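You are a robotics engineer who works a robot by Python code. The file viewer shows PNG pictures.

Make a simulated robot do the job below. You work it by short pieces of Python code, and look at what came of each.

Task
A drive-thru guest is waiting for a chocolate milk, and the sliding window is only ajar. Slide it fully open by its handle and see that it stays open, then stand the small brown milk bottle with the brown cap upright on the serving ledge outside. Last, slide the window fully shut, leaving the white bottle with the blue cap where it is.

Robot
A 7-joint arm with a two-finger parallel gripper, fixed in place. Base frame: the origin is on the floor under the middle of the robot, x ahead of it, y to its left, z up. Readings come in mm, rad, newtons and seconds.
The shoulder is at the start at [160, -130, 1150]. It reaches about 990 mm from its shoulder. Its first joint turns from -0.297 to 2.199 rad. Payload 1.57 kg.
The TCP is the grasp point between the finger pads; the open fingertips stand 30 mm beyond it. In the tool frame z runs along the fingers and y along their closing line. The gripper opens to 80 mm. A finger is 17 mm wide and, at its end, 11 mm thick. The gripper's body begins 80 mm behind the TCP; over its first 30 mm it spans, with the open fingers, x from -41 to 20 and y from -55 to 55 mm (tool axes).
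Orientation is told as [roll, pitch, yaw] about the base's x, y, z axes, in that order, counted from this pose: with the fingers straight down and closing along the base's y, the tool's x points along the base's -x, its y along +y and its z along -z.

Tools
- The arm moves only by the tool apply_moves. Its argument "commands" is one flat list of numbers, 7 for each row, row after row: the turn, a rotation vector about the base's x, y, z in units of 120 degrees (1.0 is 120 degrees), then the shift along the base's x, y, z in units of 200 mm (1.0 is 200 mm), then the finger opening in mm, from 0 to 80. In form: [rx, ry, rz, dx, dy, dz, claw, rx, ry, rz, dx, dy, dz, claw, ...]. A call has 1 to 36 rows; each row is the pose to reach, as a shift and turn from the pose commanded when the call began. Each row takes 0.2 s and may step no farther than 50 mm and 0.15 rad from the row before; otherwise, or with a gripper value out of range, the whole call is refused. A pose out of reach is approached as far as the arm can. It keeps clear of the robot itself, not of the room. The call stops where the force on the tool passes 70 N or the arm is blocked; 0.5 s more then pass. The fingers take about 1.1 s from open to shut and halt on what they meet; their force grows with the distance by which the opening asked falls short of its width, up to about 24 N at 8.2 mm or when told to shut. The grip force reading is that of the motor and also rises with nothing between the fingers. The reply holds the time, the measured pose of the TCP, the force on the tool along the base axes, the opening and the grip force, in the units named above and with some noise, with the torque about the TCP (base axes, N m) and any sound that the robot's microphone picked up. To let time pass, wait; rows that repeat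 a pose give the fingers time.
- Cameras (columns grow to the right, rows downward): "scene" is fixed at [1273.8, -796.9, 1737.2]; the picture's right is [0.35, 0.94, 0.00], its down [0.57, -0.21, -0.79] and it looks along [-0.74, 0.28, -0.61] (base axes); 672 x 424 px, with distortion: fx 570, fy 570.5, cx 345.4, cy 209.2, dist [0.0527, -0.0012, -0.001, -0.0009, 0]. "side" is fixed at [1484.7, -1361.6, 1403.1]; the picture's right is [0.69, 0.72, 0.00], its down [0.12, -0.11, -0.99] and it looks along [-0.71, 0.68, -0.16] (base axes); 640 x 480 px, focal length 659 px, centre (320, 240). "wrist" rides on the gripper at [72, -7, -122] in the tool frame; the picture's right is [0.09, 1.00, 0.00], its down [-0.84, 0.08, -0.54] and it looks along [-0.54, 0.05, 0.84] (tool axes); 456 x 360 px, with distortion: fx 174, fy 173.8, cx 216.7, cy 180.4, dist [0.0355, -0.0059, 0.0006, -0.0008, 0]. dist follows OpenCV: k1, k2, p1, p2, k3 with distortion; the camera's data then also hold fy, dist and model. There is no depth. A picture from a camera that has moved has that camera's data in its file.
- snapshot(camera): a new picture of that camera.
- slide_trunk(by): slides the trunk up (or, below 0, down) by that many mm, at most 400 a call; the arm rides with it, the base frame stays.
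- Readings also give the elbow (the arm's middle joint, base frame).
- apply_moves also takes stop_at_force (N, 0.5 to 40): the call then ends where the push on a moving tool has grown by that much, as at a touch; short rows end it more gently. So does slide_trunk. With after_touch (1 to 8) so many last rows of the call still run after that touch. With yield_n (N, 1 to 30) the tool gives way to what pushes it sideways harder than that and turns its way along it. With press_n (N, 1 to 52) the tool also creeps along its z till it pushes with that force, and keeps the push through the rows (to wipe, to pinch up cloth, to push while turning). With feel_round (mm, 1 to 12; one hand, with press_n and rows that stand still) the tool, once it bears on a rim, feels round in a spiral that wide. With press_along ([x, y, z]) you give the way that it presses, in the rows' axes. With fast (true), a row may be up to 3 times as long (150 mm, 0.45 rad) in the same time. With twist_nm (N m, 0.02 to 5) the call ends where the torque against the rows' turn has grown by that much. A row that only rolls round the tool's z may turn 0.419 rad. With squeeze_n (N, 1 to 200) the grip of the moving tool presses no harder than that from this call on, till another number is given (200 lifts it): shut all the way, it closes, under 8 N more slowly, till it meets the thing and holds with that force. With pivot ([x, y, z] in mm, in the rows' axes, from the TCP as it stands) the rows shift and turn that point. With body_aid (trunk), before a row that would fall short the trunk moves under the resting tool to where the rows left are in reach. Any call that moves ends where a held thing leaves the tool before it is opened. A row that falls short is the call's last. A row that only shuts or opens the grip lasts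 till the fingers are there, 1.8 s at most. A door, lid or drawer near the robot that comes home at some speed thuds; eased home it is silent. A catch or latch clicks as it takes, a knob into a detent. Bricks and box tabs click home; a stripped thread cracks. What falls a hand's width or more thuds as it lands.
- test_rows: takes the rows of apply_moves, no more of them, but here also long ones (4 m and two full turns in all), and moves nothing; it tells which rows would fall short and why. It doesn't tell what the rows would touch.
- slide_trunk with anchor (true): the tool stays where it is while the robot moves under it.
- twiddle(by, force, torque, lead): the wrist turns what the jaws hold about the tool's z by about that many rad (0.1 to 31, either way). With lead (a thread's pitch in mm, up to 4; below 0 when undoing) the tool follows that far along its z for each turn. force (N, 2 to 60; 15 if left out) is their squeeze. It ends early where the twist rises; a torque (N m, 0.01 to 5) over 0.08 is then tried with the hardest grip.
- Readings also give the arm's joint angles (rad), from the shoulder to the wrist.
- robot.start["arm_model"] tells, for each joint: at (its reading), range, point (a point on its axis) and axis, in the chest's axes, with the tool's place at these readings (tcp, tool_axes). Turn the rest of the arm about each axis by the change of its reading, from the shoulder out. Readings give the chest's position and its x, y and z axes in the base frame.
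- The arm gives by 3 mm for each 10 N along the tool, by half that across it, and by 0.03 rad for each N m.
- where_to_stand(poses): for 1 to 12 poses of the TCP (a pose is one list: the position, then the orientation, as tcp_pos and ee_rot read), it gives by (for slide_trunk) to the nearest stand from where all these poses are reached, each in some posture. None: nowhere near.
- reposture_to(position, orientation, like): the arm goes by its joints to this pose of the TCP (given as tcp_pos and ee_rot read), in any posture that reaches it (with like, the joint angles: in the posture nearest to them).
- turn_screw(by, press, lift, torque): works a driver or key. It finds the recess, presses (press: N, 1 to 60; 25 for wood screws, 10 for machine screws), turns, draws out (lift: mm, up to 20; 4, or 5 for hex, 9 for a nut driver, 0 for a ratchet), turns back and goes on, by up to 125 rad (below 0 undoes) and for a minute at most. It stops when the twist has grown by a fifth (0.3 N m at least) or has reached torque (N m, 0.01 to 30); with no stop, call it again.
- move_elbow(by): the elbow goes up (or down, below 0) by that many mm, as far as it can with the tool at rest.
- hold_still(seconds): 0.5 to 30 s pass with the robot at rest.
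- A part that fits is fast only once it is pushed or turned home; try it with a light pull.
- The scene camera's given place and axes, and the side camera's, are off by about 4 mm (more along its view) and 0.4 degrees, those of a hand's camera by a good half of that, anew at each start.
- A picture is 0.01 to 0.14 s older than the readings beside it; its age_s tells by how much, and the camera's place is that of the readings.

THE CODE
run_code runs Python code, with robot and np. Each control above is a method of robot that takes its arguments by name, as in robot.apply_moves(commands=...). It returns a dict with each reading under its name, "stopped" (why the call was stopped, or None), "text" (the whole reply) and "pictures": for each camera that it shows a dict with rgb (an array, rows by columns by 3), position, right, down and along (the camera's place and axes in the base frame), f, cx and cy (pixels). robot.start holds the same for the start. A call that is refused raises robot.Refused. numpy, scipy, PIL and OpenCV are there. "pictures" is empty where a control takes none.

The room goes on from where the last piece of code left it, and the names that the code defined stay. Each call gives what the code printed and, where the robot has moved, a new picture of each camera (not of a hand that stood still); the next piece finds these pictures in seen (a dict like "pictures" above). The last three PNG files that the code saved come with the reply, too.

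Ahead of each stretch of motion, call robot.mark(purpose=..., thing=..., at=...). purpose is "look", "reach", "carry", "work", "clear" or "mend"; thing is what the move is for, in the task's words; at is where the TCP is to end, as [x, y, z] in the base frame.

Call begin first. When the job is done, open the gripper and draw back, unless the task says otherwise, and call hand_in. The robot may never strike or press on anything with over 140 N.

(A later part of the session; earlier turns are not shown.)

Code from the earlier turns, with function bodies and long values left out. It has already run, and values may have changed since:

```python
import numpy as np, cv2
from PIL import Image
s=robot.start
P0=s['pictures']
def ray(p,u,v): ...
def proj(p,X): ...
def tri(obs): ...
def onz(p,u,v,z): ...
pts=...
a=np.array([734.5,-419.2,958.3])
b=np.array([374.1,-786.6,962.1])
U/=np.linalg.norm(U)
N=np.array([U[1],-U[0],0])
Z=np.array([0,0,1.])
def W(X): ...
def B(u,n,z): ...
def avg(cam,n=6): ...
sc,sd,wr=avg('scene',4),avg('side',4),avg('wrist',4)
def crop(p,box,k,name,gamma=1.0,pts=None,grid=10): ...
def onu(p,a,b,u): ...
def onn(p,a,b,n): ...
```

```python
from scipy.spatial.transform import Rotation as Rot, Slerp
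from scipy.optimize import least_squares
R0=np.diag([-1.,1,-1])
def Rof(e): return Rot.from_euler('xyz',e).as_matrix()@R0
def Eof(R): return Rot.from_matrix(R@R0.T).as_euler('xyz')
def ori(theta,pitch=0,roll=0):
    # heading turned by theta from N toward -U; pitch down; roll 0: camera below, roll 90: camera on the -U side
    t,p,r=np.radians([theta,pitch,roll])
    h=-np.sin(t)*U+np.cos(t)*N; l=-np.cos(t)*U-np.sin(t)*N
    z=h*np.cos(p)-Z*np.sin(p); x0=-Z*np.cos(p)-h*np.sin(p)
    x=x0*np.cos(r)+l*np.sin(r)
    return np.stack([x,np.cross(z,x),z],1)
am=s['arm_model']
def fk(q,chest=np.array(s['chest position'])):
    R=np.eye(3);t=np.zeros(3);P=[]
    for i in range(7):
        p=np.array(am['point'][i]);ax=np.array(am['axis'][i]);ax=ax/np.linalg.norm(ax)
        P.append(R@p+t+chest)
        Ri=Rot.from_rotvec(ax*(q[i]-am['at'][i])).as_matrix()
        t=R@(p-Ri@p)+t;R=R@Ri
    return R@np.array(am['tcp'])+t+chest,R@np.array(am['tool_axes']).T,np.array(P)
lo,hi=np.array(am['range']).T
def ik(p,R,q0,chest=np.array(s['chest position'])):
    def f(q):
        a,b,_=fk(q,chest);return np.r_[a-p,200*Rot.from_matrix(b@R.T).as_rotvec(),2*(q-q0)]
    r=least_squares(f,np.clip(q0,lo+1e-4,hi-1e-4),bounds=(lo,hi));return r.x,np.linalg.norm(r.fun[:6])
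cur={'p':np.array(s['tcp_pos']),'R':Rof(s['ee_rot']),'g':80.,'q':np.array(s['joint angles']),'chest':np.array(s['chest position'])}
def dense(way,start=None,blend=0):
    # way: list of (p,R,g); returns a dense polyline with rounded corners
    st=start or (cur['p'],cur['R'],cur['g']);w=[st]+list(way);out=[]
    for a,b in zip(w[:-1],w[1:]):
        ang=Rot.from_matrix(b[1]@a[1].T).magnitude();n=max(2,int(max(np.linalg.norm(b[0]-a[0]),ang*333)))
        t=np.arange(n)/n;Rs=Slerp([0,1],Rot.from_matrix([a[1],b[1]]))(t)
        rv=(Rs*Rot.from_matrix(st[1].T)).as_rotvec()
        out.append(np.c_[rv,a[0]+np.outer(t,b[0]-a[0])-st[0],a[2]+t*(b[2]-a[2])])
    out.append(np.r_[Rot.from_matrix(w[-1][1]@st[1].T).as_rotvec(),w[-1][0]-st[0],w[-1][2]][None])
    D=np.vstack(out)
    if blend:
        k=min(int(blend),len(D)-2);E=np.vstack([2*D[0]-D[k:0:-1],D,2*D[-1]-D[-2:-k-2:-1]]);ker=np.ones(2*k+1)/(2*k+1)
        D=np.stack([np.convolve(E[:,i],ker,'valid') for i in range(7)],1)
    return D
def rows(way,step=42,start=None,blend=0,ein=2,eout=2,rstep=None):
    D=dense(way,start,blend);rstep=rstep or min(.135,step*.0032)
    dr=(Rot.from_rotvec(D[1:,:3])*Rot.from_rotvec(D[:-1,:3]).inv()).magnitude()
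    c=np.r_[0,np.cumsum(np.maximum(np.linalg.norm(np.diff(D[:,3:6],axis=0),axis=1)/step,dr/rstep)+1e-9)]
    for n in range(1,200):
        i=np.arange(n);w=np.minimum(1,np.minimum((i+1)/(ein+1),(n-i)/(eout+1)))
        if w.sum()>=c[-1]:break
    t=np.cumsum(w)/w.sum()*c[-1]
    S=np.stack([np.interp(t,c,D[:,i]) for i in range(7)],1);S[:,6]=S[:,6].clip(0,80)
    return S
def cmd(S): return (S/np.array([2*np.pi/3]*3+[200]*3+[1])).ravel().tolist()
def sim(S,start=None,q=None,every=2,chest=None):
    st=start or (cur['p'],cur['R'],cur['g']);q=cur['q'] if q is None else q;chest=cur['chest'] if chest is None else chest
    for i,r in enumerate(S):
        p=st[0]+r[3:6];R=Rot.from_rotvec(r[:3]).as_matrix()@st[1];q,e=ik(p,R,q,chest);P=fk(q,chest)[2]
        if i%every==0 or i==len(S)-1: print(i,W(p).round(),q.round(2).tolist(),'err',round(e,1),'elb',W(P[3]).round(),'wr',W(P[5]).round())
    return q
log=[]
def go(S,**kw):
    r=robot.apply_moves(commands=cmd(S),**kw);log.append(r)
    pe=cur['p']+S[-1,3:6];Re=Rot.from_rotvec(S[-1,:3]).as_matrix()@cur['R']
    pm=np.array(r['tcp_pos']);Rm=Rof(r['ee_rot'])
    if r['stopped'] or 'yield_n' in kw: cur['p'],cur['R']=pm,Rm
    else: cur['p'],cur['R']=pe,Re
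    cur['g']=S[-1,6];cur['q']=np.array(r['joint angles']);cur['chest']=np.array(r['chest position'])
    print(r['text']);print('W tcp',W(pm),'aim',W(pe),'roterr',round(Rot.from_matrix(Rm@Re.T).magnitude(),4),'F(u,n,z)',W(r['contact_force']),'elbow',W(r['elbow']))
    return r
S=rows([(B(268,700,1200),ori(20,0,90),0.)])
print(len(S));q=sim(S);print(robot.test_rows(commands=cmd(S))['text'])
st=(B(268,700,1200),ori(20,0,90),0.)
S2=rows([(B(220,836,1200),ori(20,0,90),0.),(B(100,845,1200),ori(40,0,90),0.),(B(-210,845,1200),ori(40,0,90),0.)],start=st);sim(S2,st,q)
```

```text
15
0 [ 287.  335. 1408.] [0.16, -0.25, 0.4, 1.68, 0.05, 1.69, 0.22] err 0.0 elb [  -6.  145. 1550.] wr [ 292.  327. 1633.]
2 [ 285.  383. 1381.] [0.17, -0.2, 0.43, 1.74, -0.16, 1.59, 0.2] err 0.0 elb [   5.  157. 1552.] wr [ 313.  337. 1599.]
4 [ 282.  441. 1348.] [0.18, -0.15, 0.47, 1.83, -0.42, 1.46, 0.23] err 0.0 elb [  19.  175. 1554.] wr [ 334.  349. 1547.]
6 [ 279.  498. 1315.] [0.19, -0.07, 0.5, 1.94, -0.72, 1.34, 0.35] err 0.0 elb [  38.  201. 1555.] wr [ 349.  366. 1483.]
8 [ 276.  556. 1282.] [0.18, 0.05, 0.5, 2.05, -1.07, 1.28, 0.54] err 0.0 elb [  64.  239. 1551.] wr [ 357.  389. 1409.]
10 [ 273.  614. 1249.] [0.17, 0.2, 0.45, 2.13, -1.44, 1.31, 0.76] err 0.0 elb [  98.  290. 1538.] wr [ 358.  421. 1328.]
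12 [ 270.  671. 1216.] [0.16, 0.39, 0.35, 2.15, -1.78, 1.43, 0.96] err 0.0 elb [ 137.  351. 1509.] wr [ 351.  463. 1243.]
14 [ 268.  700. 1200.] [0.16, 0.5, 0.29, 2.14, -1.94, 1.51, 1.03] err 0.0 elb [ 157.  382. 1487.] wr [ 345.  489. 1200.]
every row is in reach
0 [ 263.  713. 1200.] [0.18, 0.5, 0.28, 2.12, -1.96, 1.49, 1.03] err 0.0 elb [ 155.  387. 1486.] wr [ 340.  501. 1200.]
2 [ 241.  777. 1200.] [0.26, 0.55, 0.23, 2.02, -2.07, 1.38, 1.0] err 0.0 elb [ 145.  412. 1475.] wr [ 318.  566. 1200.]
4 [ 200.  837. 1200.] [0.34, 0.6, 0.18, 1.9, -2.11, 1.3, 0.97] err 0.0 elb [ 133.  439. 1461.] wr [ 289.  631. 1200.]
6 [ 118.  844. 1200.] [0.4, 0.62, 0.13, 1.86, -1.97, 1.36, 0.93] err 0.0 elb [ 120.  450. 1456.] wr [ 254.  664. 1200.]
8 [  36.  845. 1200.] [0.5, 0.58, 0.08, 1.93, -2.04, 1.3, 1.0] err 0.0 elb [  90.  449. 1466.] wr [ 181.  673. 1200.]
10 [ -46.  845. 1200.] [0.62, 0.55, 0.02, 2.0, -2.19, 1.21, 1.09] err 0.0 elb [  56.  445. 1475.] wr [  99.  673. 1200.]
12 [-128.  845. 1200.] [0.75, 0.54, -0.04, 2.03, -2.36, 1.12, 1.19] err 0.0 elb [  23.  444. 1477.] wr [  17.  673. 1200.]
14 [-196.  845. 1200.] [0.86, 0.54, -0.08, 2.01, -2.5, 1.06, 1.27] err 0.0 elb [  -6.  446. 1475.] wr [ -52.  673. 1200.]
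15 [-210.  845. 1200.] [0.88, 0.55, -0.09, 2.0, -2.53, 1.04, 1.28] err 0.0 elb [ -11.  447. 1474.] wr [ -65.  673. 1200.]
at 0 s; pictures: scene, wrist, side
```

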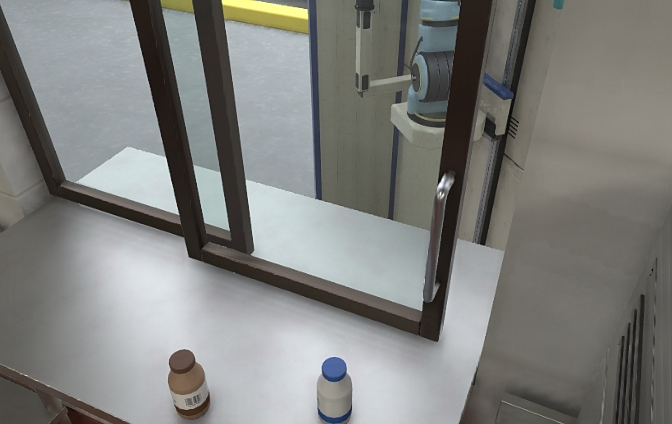

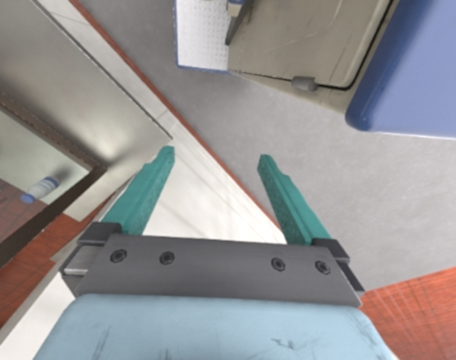

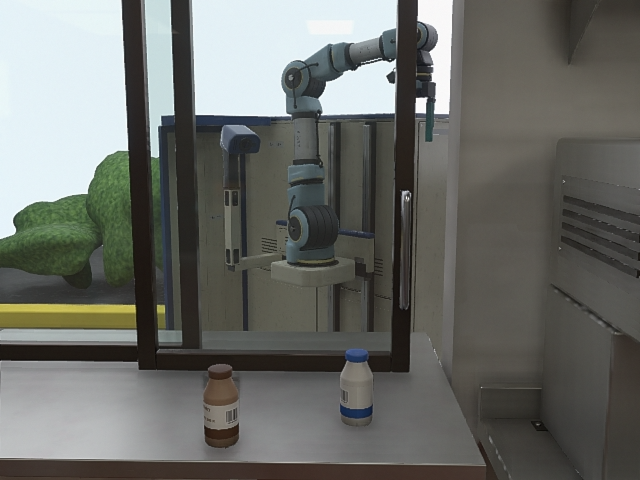

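```python
P0={'scene':sc,'side':sd,'wrist':wr}
tgt=B(272,700,1200)
robot.mark(purpose='reach',thing='window handle',at=tgt.tolist())
r=go(rows([(tgt,ori(20,0,90),0.)]))
```

```text
time: 4.0
tcp_pos: [689.2, -295.5, 1202.3]
ee_rot: [-1.569, -0.005, 0.449]
contact_force: [-0.4, 0.4, 0.2]
moment: [0.01, -0.03, 0.0]
grip_width: 0.0
gripper_force: 18.6
joint angles: [0.183, 0.492, 0.323, 2.136, -1.943, 1.518, 1.026]
elbow: [379.8, -156.6, 1487.8]
joints allow a turn about the tool's z of: [2.269, -4.014]
trunk travel left (down, up): [-725.0, 65.0]
chest position: [159.9, -0.4, 1150.3]
chest axes: [[1.0, 0.0, -0.0004], [0.0, 1.0, -0.0001], [0.0004, 0.0001, 1.0]]
W tcp [ 271.7  698.9 1202.3] aim [ 272.  700. 1200.] roterr 0.0061 F(u,n,z) [ 0.  -0.6  0.2] elbow [ 154.2  380.8 1487.8]
at 4 s; pictures: scene, wrist, side
```

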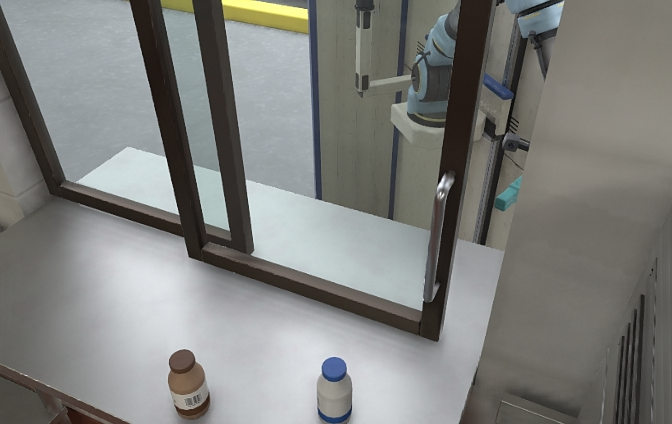

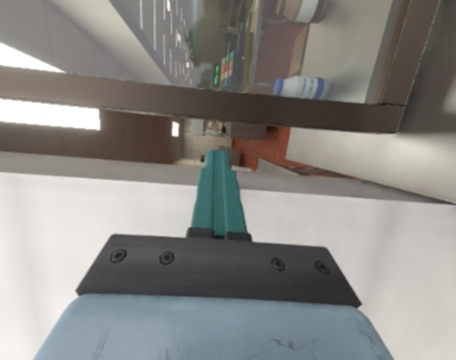

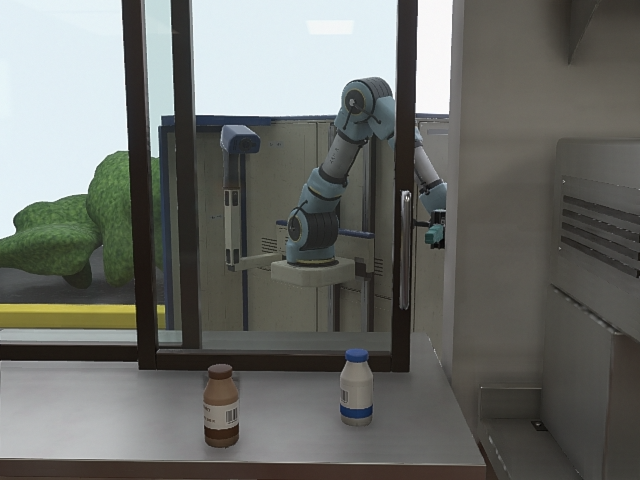

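```python
P1={c:avg(c,3) for c in('scene','side','wrist')};r1=r
def tool(r,pts): return np.array(r['tcp_pos'])+np.array(pts,float)@Rof(r['ee_rot']).T
tips=[[8.5,11,30],[-8.5,11,30],[8.5,-11,30],[-8.5,-11,30]]
crop(P1['scene'],(420,160,530,310),7,'a.png',.8,proj(sc,tool(r,tips)))
crop(P1['side'],(380,180,470,320),7,'b.png',.7,proj(sd,tool(r,tips)))
crop(P1['wrist'],(150,0,456,240),4,'c.png',.9,proj(P1['wrist'],tool(r,tips)))
```

```text
at 4 s; pictures: a.png, b.png, c.png
```

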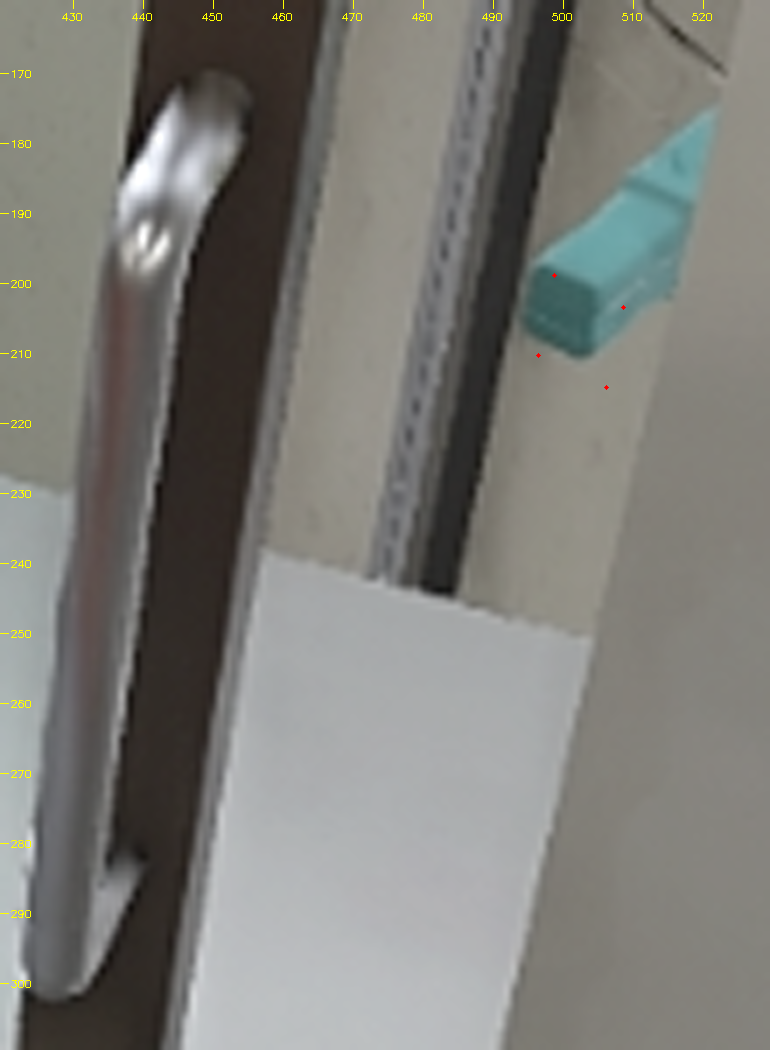

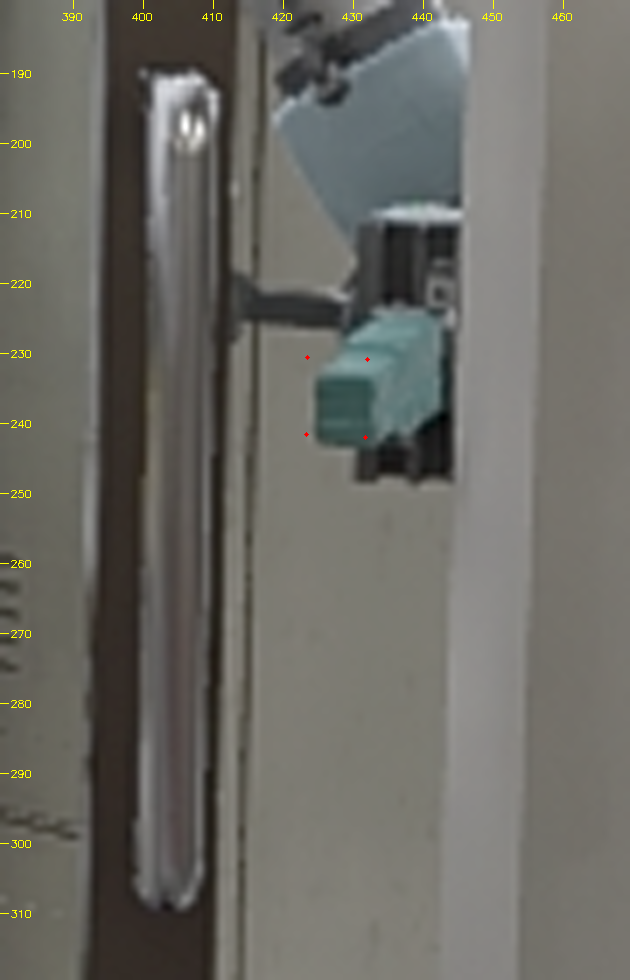

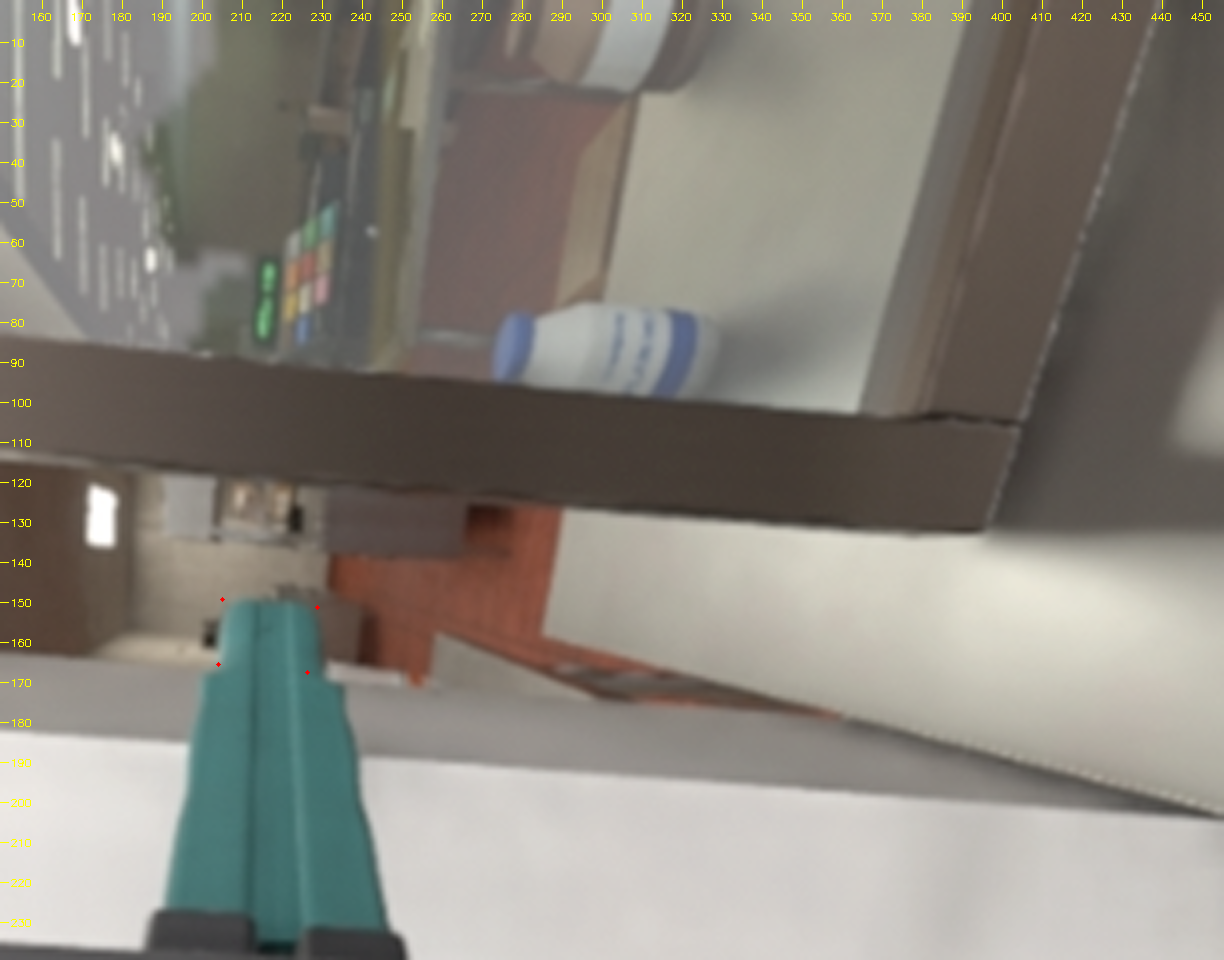

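```python
init=dict(d=0,uSr=215,uSl=-300,w=35,nSi=815,nSo=785,zS=958,uR=288,uL=-720,nOut=527,nIn=1150,zc=950,uW=290,nWo=765,nWi=870,
 ub=107,nb=1009,zt=1062,um=-98,nm=1084,uh=198,nh=860,uF=-195,nFi=760,nFo=730,uFl=-730)
views={'sc':('scene',sc),'sd':('side',sd),'w0':('wrist',P0['wrist']),'w1':('wrist',P1['wrist'])}
PT=[('uSr,nSi,zS',dict(sc=(437.8,341.3),sd=(408.8,371.5))),('uSl,nSi,zS',dict(sc=(188.8,256.8),sd=(138.3,369.3))),
('uSr,nSo,zS',dict(w0=(107,168.3),w1=(395.8,132))),('uSr-w,nSo,zS',dict(w1=(405,105.5))),('uSr-w,nSi,zS',dict(sc=(419.3,335),sd=(391,371.3))),
('uR,nOut,zc',dict(w0=(172,138.5),sd=(425.5,331.5))),('uR,nIn,zc',dict(w0=(79.5,221.3),sd=(485.5,464),w1=(285.3,158.3))),('uL,nOut,zc',dict(sc=(127.5,146))),
('ub,nb,zt',dict(sc=(334,366.5),sd=(356.8,352.3),w0=(26.5,198),w1=(275.5,86.5))),('um,nm,zt',dict(sc=(181.5,359),sd=(219.8,368.3))),
('uF,nFo,zS',dict(sc=(253.7,249.7))),('uFl,nFi,zS',dict(sc=(50,193)))]
VL=[('uW,nWo',dict(sd=[(441.5,366.5),(448,150),(452.3,5)],w1=[(150,182),(260,189.3),(440,203)],w0=[(58,271),(0,344)])),
('uW,nWi',dict(sd=[(451.5,388),(459,150),(464,5)],sc=[(504,250.7),(522,175),(491,309)],w1=[(150,162),(300,174.5)],w0=[(55,263),(0,328)])),
('uSr,nSi',dict(w1=[(150,115),(300,127)],sc=[(454.7,238),(466,160)],sd=[(412.3,240)])),('uSr,nSo',dict(sc=[(457.3,238),(469.5,160)])),
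('uSr-w,nSo',dict(w1=[(150,83),(250,93),(360,102.7)])),
('uh,nh',dict(sc=[(436,230),(430,275)],sd=[(405.1,230),(404,290)])),('uF,nFo',dict(sd=[(201.5,340)])),('uF,nFi',dict(sc=[(246.8,250),(240,192)]))]
FIX=[('sc',tool(r1,[[0,0,30]])[0],(499.9,203.8)),('sd',tool(r1,[[0,0,30]])[0],(428.9,238.3)),('w1',tool(r1,[[8.5,0,30]])[0],(217.5,149.8)),
('sd',tool(s,[[0,45,30]])[0],(428.3,141.2)),('sc',tool(s,[[0,-45,30]])[0],(557.8,7.5))]
keys=list(init);cams=['scene','side','wrist']
def adj(p,e):
    A=np.stack([p['right'],p['down'],p['along']],1);A2=A@Rot.from_rotvec(e[3:]).as_matrix()
    q=dict(p);q['position']=p['position']+A@e[:3];q['right'],q['down'],q['along']=A2.T;return q
def res(x,verbose=False):
    g=dict(zip(keys,x));E=dict(zip(cams,x[len(keys):].reshape(3,6)))
    V={k:adj(p,E[c]) for k,(c,p) in views.items()};Rd=Rot.from_rotvec([0,0,g['d']]).as_matrix();O=B(215,815,0)
    BB=lambda *a:O+Rd@(B(*a)-O)
    out=[]
    for ex,ob in PT:
        X=BB(*eval(ex,{},g))
        for v,q in ob.items(): out+=list((proj(V[v],X)[0]-q)/.6)
    for ex,ob in VL:
        X=BB(*eval(ex,{},g),0)
        for v,qs in ob.items():
            for q in qs:
                o,d=ray(V[v],*q);h=np.linalg.norm(d[:2]);D=(X-o)[:2];out.append((d[0]*D[1]-d[1]*D[0])/np.linalg.norm(D)*V[v]['f']/.7)
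    for q in [(504,250.7),(457,238)]: out.append(((Rd.T@(onz(V['sc'],*q,g['zc'])-O)+O)@N-g['nOut'])/2.5)
    for v,X,q in FIX: out+=list((proj(V[v],X)[0]-q)/.6)
    for c in cams:
        k=.55 if c=='wrist' else 1;out+=list(E[c]/(k*np.array([3,3,5,.005,.005,.005])))
    return np.array(out)
def solve():
    global G,E
    f=least_squares(res,np.r_[[init[k] for k in keys],np.zeros(18)],x_scale='jac',loss='soft_l1')
    sg=np.sqrt(np.diag(np.linalg.pinv(f.jac.T@f.jac)));G=dict(zip(keys,f.x));E=dict(zip(cams,f.x[len(keys):].reshape(3,6)))
    print({k:(round(float(v),4 if k=='d' else 1),round(float(e),1)) for k,v,e in zip(keys,f.x,sg)});print(np.sqrt(np.mean(f.fun**2)),f.fun.round(1))
solve()
```

```text
{'d': (-0.0087, 0.0), 'uSr': (216.6, 0.7), 'uSl': (-295.9, 2.3), 'w': (33.3, 0.7), 'nSi': (824.1, 2.1), 'nSo': (799.0, 2.2), 'zS': (962.8, 1.8), 'uR': (287.4, 1.0), 'uL': (-704.0, 4.6), 'nOut': (531.5, 2.3), 'nIn': (1150.6, 2.7), 'zc': (950.4, 1.6), 'uW': (291.1, 0.6), 'nWo': (735.4, 3.0), 'nWi': (856.0, 4.3), 'ub': (111.5, 1.0), 'nb': (1011.7, 2.0), 'zt': (1064.0, 1.4), 'um': (-92.2, 1.6), 'nm': (1088.2, 2.2), 'uh': (199.0, 0.9), 'nh': (869.3, 4.1), 'uF': (-189.1, 2.0), 'nFi': (776.0, 2.8), 'nFo': (753.8, 2.7), 'uFl': (-705.8, 4.5)}
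0.5466241968992658 [ 0.1  0.1  0.4 -0.1 -0.2 -0.2  0.2 -0.   1.   2.2  0.4  1.2 -0.3  0.7
 -0.3 -0.2  0.5  0.  -0.6  0.5  0.3  0.4  0.2 -0.7  0.   0.2 -0.  -0.4
 -0.1  0.2  0.3  0.3 -0.2 -0.3 -0.2  0.8  0.8 -0.4 -0.   0.1 -0.  -0.2
  0.5  0.3  0.1 -0.3  0.6  0.5  0.3 -0.4  0.2 -0.4 -0.1 -0.   0.1 -0.5
 -0.2 -0.5 -0.2  0.   0.9 -0.5  0.1  0.2 -1.6  0.2  1.2 -0.2  0.4  0.6
 -0.  -0.7 -0.3 -0.4  0.1 -0.1 -0.1  0.1  0.3 -0.5  1.1  0.7  1.   0.2
 -0.3 -0.3 -1.  -0.6  0.   0.2  0.8  0.   1.4  0.8  0.6  0.9 -0.8  0.6
 -0.3 -0.3 -1.   0.4 -0.  -0.2  0.1 -0.2  0.4 -0.5 -0.4  0.4  0. ]
at 4 s; pictures: none, as the robot has not moved
```

```python
U0,N0=U.copy(),N.copy();O=B(215,815,0);Rd=Rot.from_rotvec([0,0,G['d']]).as_matrix()
U,N=Rd@U0,Rd@N0;OFF=O-215*U-815*N
def B(u,n,z): return OFF+u*U+n*N+z*Z
def W(X): X=np.array(X,float)-OFF;return np.array([X@U,X@N,X[2]])
def Wv(X): X=np.array(X,float);return np.array([X@U,X@N,X[2]])
def onu(p,a,b,u):
    o,r=ray(p,a,b);return o+r*(u-W(o)[0])/(r@U)
def onn(p,a,b,n):
    o,r=ray(p,a,b);return o+r*(n-W(o)[1])/(r@N)
def cam(c,n=2): return adj(avg(c,n),E[c])
def go(S,**kw):
    r=robot.apply_moves(commands=cmd(S),**kw);log.append(r)
    pe=cur['p']+S[-1,3:6];Re=Rot.from_rotvec(S[-1,:3]).as_matrix()@cur['R']
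    pm=np.array(r['tcp_pos']);Rm=Rof(r['ee_rot'])
    if r['stopped'] or 'yield_n' in kw: cur['p'],cur['R']=pm,Rm
    else: cur['p'],cur['R']=pe,Re
    cur['g']=S[-1,6];cur['q']=np.array(r['joint angles']);cur['chest']=np.array(r['chest position'])
    print(r['text']);print('W tcp',W(pm),'aim',W(pe),'roterr',round(Rot.from_matrix(Rm@Re.T).magnitude(),4),'F(u,n,z)',Wv(r['contact_force']),'elbow',W(r['elbow']))
    return r
def online(th,n,dist=44):
    t=np.radians(th);return G['uW']-(dist+(n-G['nWo'])*np.sin(t))/np.cos(t)
th=10.3
print(online(th,745),online(th,785),online(th,848))
robot.mark(purpose='reach',thing='window handle',at=B(online(th,848),848,1200).tolist())
r=go(rows([(B(online(th,745),745,1200),ori(th,0,90),0.),(B(online(th,785),785,1200),ori(th,0,90),0.)],step=20,blend=12))
P2={c:cam(c,3) for c in('scene','side','wrist')};r2=r
tips=[[8.5,10,30],[-8.5,10,30],[8.5,-10,30],[-8.5,-10,30],[-41,0,-80],[-41,0,-130]]
crop(P2['scene'],(420,130,550,310),6,'a.png',.8,proj(P2['scene'],tool(r,tips)))
crop(P2['side'],(390,190,470,280),11,'b.png',.6,proj(P2['side'],tool(r,tips)))
crop(P2['wrist'],(100,60,356,300),4,'c.png',.9,proj(P2['wrist'],[B(u,n,z) for z in range(1100,1300,20) for u,n in [(G['uSr'],G['nSi']),(G['uSr'],G['nSo']),(G['uSr']-G['w'],G['nSo']),(G['uW'],G['nWo']),(G['uW'],G['nWi'])]]))
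```

```text
244.63952123671618 237.37028923408752 225.92124882994744
time: 5.8
tcp_pos: [725.3, -378.1, 1200.7]
ee_rot: [-1.573, 0.003, 0.608]
contact_force: [0.4, -0.3, -1.1]
moment: [0.0, 0.01, 0.01]
grip_width: 0.0
gripper_force: 18.8
joint angles: [0.339, 0.501, 0.23, 2.108, -2.276, 1.288, 1.089]
elbow: [378.5, -197.1, 1486.7]
joints allow a turn about the tool's z of: [2.793, -4.189]
trunk travel left (down, up): [-725.0, 65.0]
chest position: [160.0, -0.6, 1150.3]
chest axes: [[1.0, 0.0, -0.0005], [0.0, 1.0, 0.0], [0.0005, 0.0, 1.0]]
W tcp [ 237.7  782.3 1200.7] aim [ 237.4  785.  1200. ] roterr 0.004 F(u,n,z) [ 0.1  0.5 -1.1] elbow [ 120.8  409.  1486.7]
at 6 s; pictures: scene, wrist, side, a.png, b.png, c.png
```

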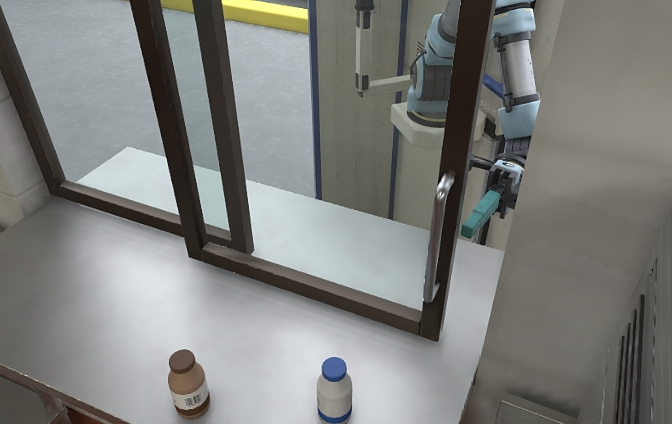

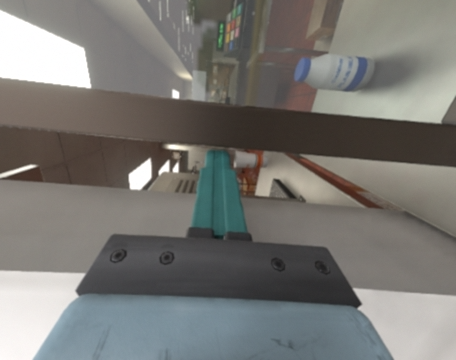

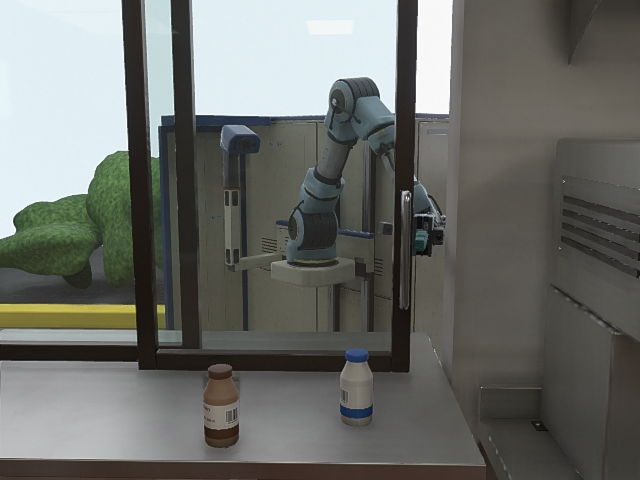

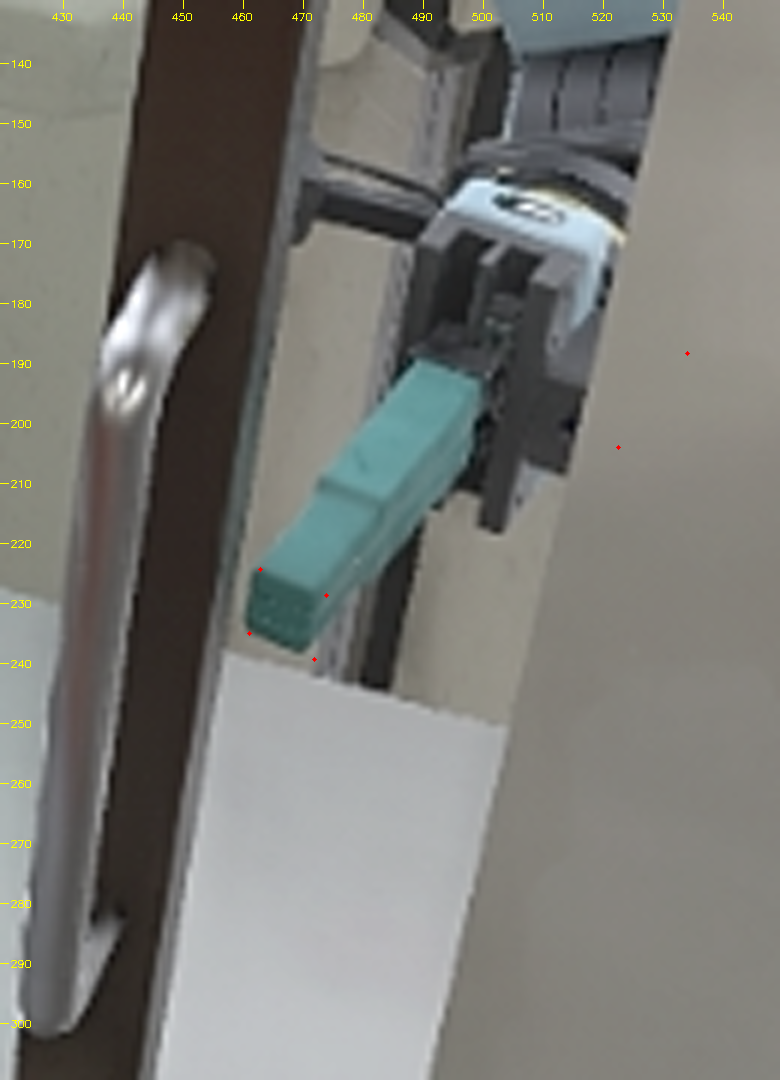

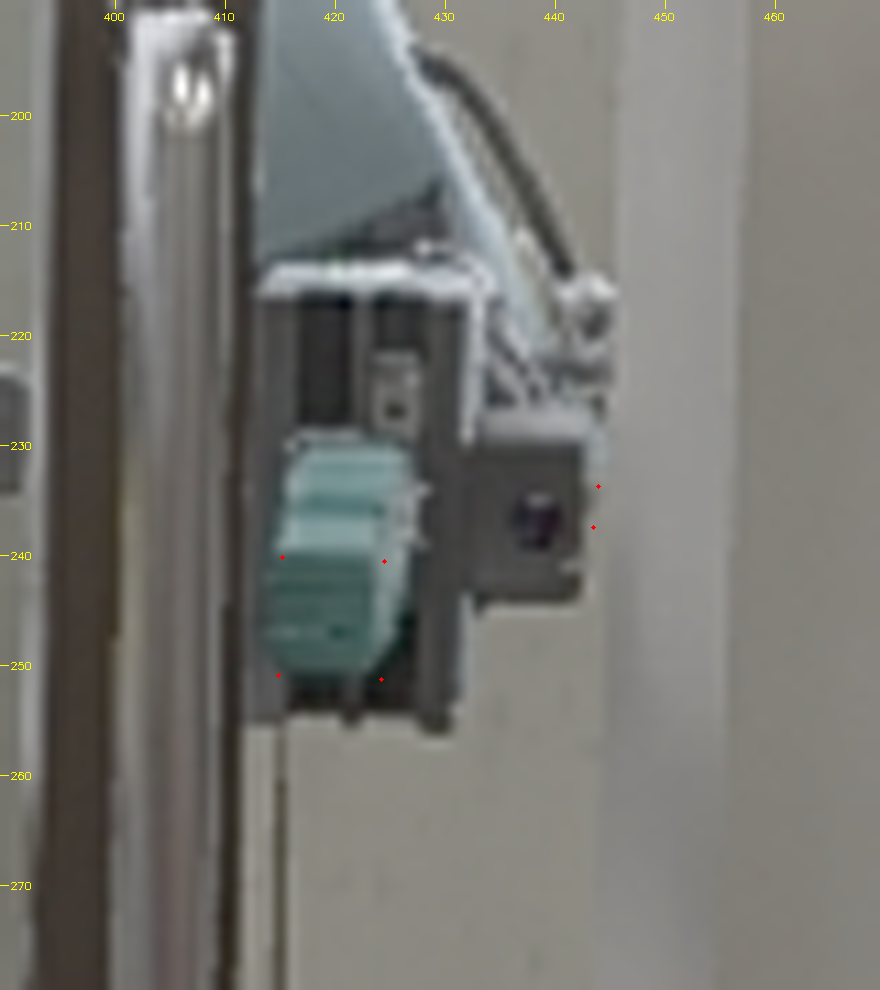

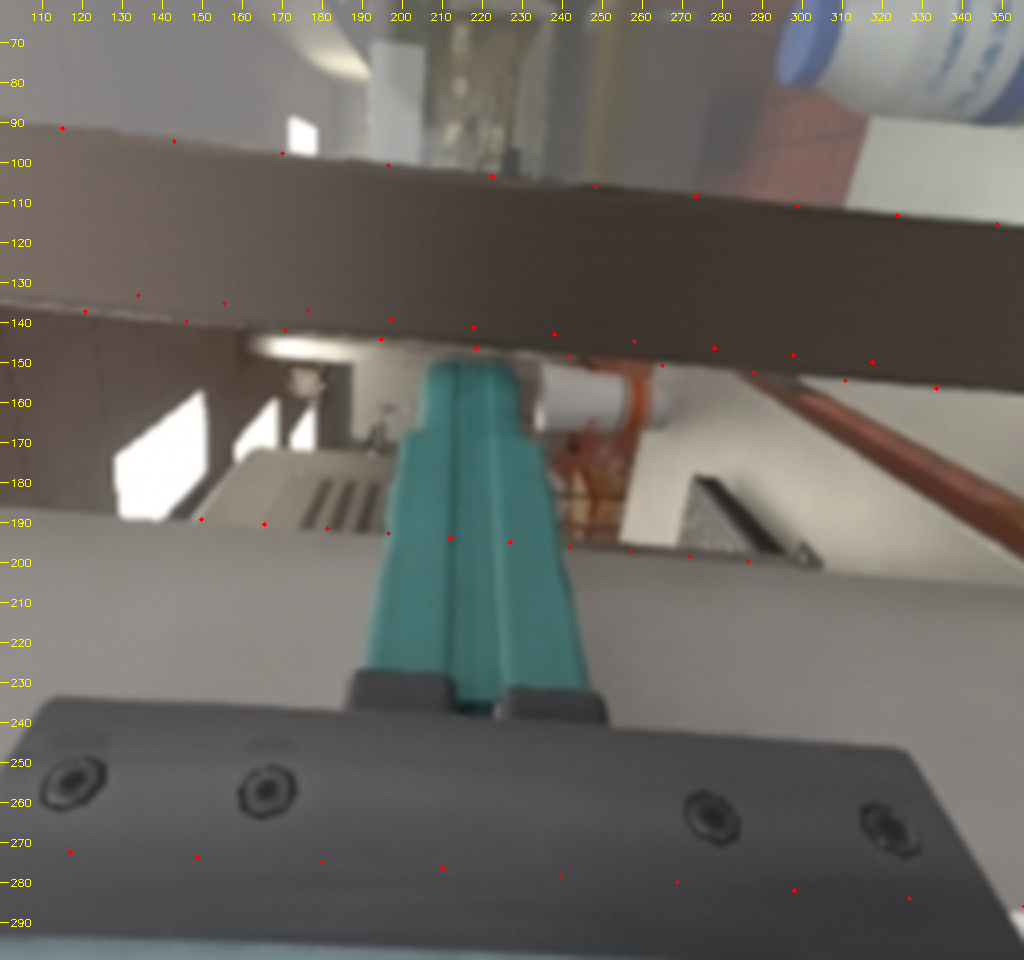

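```python
tgt=B(online(11.5,853),853,1200)
robot.mark(purpose='reach',thing='window handle',at=tgt.tolist())
r=go(rows([(B(online(th,838),838,1200),ori(th,0,90),0.),(tgt,ori(11.5,0,90),0.)],step=5,blend=5,ein=0,eout=1),stop_at_force=6)
P3={c:cam(c,3) for c in('scene','side','wrist')};r3=r
bar=[B(G['uh'],G['nh'],z) for z in range(1120,1290,20)]
crop(P3['scene'],(410,150,530,310),6,'a.png',.8,proj(P3['scene'],np.vstack([tool(r,tips),bar])))
crop(P3['side'],(390,190,470,280),11,'b.png',.6,proj(P3['side'],np.vstack([tool(r,tips),bar])))
```

```text
time: 9.1
tcp_pos: [765.4, -437.4, 1200.9]
ee_rot: [-1.573, 0.001, 0.59]
contact_force: [1.3, 1.7, 0.0]
moment: [-0.01, -0.02, -0.07]
grip_width: 0.0
gripper_force: 19.2
joint angles: [0.394, 0.581, 0.187, 1.937, -2.327, 1.183, 1.049]
elbow: [397.1, -218.0, 1467.0]
joints allow a turn about the tool's z of: [2.793, -4.363]
trunk travel left (down, up): [-725.0, 65.0]
chest position: [160.1, -0.6, 1150.2]
chest axes: [[1.0, 0.0, -0.0006], [0.0, 1.0, 0.0], [0.0006, 0.0, 1.0]]
W tcp [ 224.1  852.6 1200.9] aim [ 222.3  853.  1200. ] roterr 0.005 F(u,n,z) [ 2.1 -0.3  0. ] elbow [ 119.2  437.  1467. ]
at 9 s; pictures: scene, wrist, side, a.png, b.png
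```

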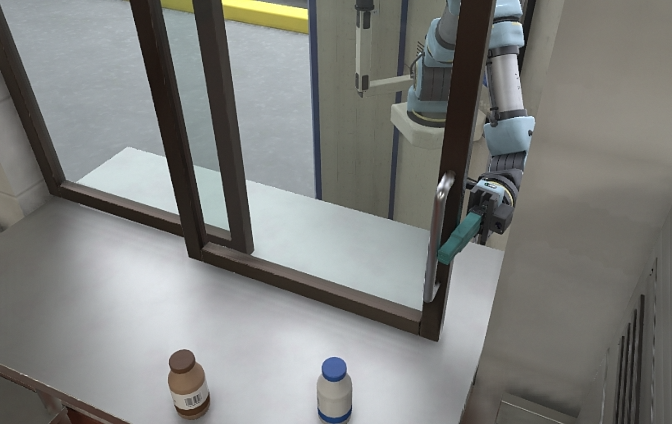

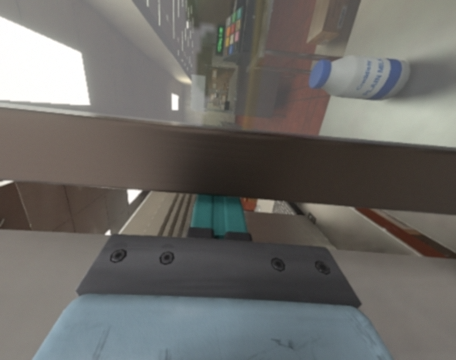

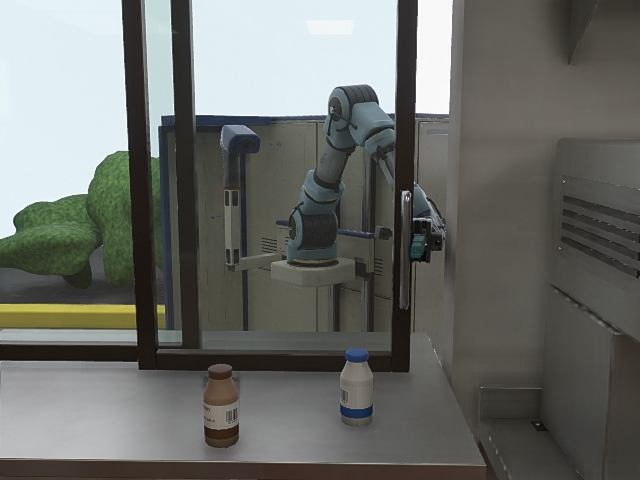

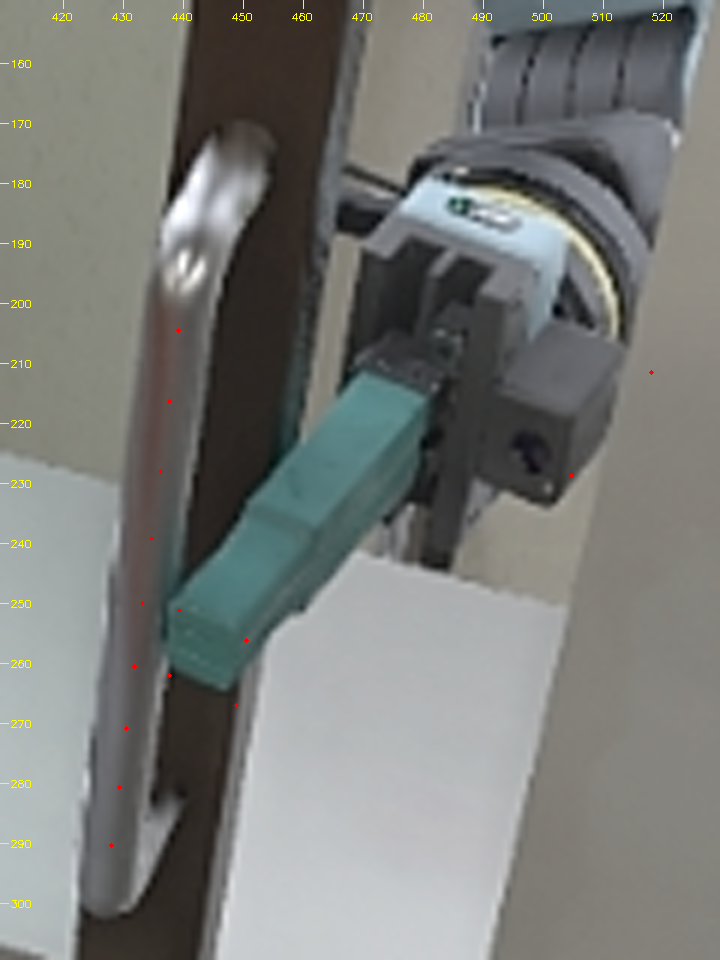

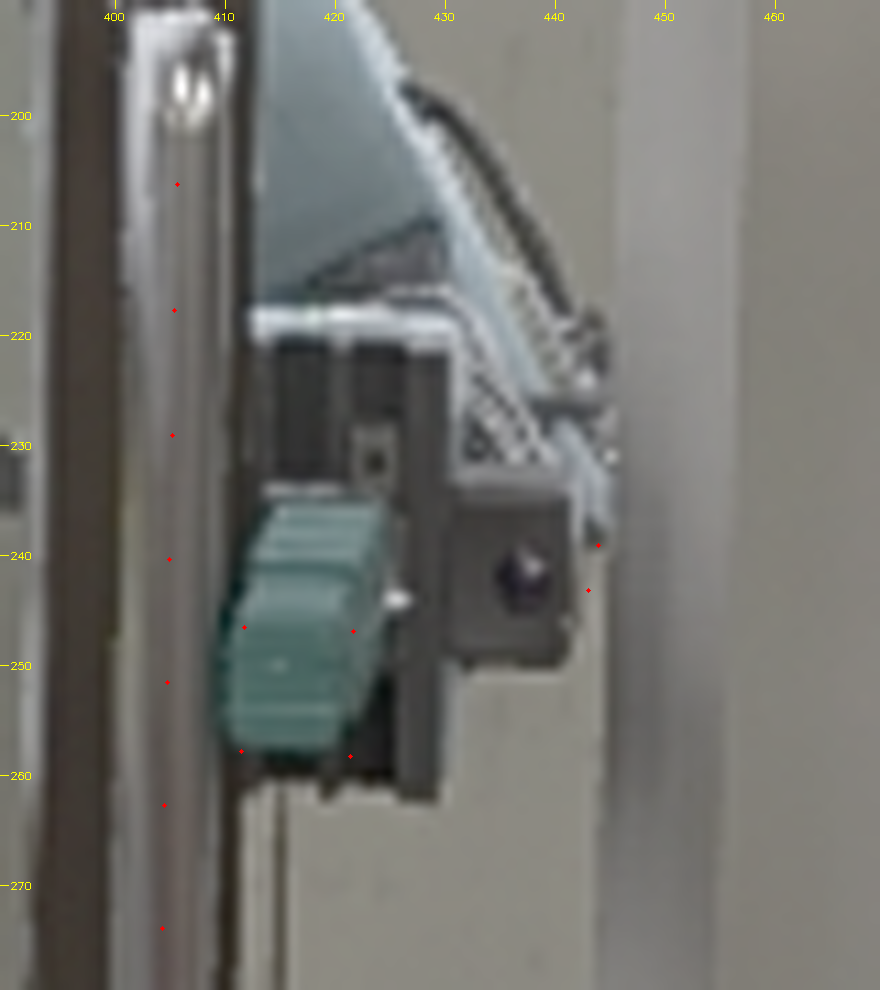

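```python
def push(uh,th,d=14,z=1200):
    t=np.radians(th);return (B(uh+16.8*np.cos(t)+d*np.sin(t),G['nh']+16.8*np.sin(t)-d*np.cos(t),z),ori(th,0,90),0.)
way=[push(190,15,19),push(175,19,17),push(150,24,15)]
robot.mark(purpose='work',thing='window handle',at=way[-1][0].tolist())
r=go(rows(way,step=5,blend=5,ein=0,eout=0,rstep=.04),stop_at_force=30)
P4={c:cam(c,2) for c in('scene','side')};r4=r
bar=[B(150,G['nh'],z) for z in range(1120,1290,20)]
crop(P4['scene'],(380,140,520,310),6,'a.png',.8,proj(P4['scene'],np.vstack([tool(r,tips),bar])))
```

```text
time: 11.8
tcp_pos: [735.7, -478.2, 1201.0]
ee_rot: [-1.567, -0.002, 0.375]
contact_force: [4.2, 4.8, 0.3]
moment: [0.02, -0.01, 0.05]
grip_width: 0.0
gripper_force: 18.5
joint angles: [0.396, 0.609, 0.159, 1.871, -2.142, 1.251, 0.97]
elbow: [404.9, -222.3, 1459.3]
joints allow a turn about the tool's z of: [2.793, -4.189]
trunk travel left (down, up): [-725.0, 65.0]
chest position: [161.8, 0.1, 1149.6]
chest axes: [[1.0, 0.0, -0.0008], [0.0, 1.0, -0.0001], [0.0008, 0.0001, 1.0]]
W tcp [ 174.2  860.4 1201. ] aim [ 171.4  862.4 1200. ] roterr 0.0087 F(u,n,z) [ 6.4 -0.4  0.3] elbow [ 121.6  445.5 1459.3]
at 12 s; pictures: scene, wrist, side, a.png
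```

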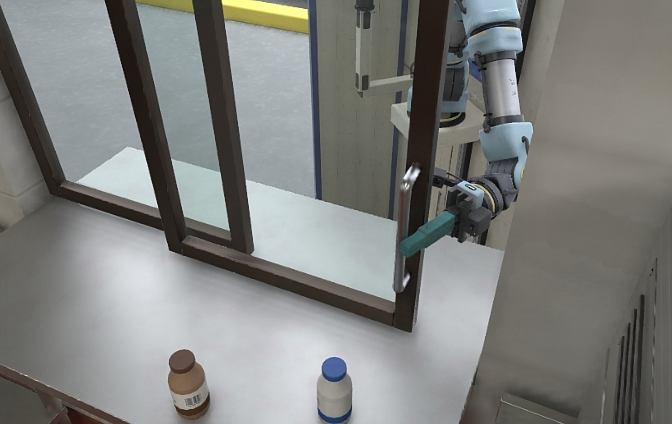

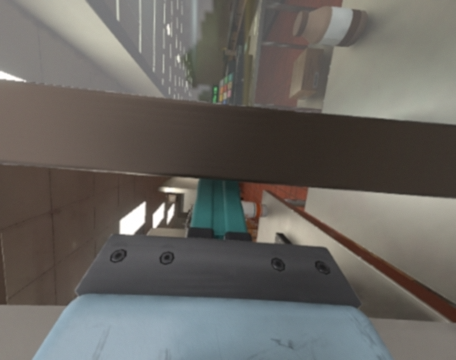

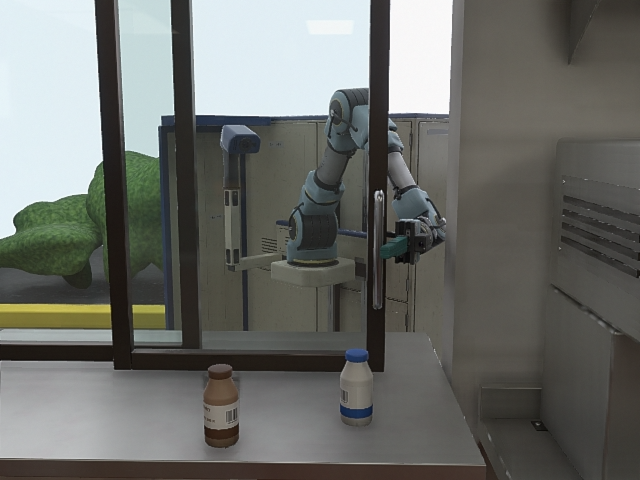

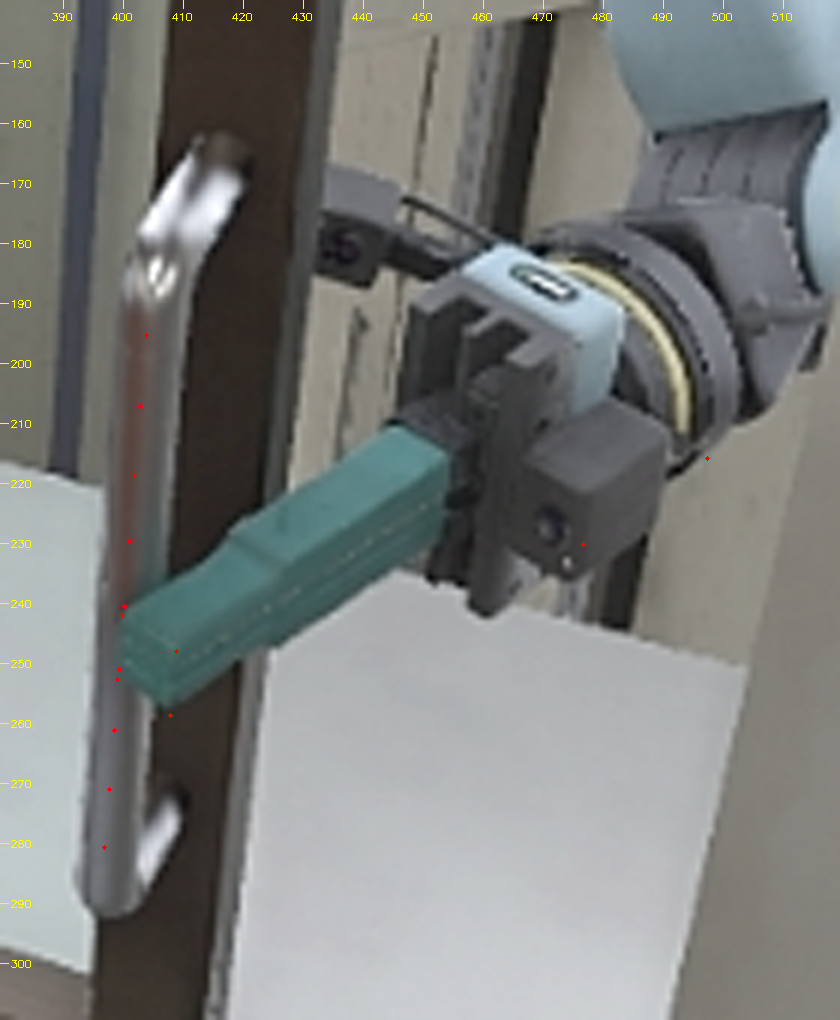

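```python
robot.mark(purpose='work',thing='window handle',at=push(-211,40)[0].tolist())
r=go(rows([push(110,30),push(50,36),push(-30,40)],step=15,blend=15,ein=1,eout=1))
if not r['stopped'] and np.linalg.norm(r['contact_force'])<20:
    r=go(rows([push(-225,40)],step=8,ein=0,eout=0),stop_at_force=10)
```

```text
time: 14.7
tcp_pos: [615.4, -613.2, 1201.0]
ee_rot: [-1.57, 0.003, 0.097]
contact_force: [6.0, 1.8, 0.2]
moment: [0.05, 0.0, 0.08]
grip_width: 0.0
gripper_force: 18.7
joint angles: [0.585, 0.59, 0.059, 1.902, -2.11, 1.229, 1.004]
elbow: [375.6, -271.3, 1461.7]
joints allow a turn about the tool's z of: [2.094, -4.189]
trunk travel left (down, up): [-725.0, 65.0]
chest position: [161.8, -0.2, 1149.4]
chest axes: [[1.0, 0.0001, -0.0008], [-0.0001, 1.0, 0.0001], [0.0008, -0.0001, 1.0]]
W tcp [  -6.3  870.7 1201. ] aim [  -8.1  869.4 1200. ] roterr 0.0094 F(u,n,z) [5.5 3.  0.2] elbow [  66.2  459.4 1461.7]
time: 20.6
tcp_pos: [528.9, -698.6, 1201.6]
ee_rot: [-1.57, 0.005, 0.098]
contact_force: [4.3, 0.8, 0.6]
moment: [0.03, 0.01, 0.03]
grip_width: 0.0
gripper_force: 18.6
joint angles: [0.761, 0.564, -0.03, 1.953, -2.346, 1.091, 1.15]
elbow: [339.6, -298.8, 1471.2]
joints allow a turn about the tool's z of: [2.793, -5.585]
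trunk travel left (down, up): [-725.0, 65.0]
chest position: [159.7, -0.2, 1148.7]
chest axes: [[1.0, -0.0002, -0.0007], [0.0002, 1.0, 0.0003], [0.0007, -0.0003, 1.0]]
stopped in row 18: the force on the tool changed by as much as was asked; the commanded pose now lies on the row's line, as far along as the tool got
W tcp [-127.9  869.8 1201.6] aim [-203.1  869.4 1200. ] roterr 0.011 F(u,n,z) [3.6 2.5 0.6] elbow [  21.4  453.3 1471.2]
at 21 s; pictures: scene, wrist, side
```

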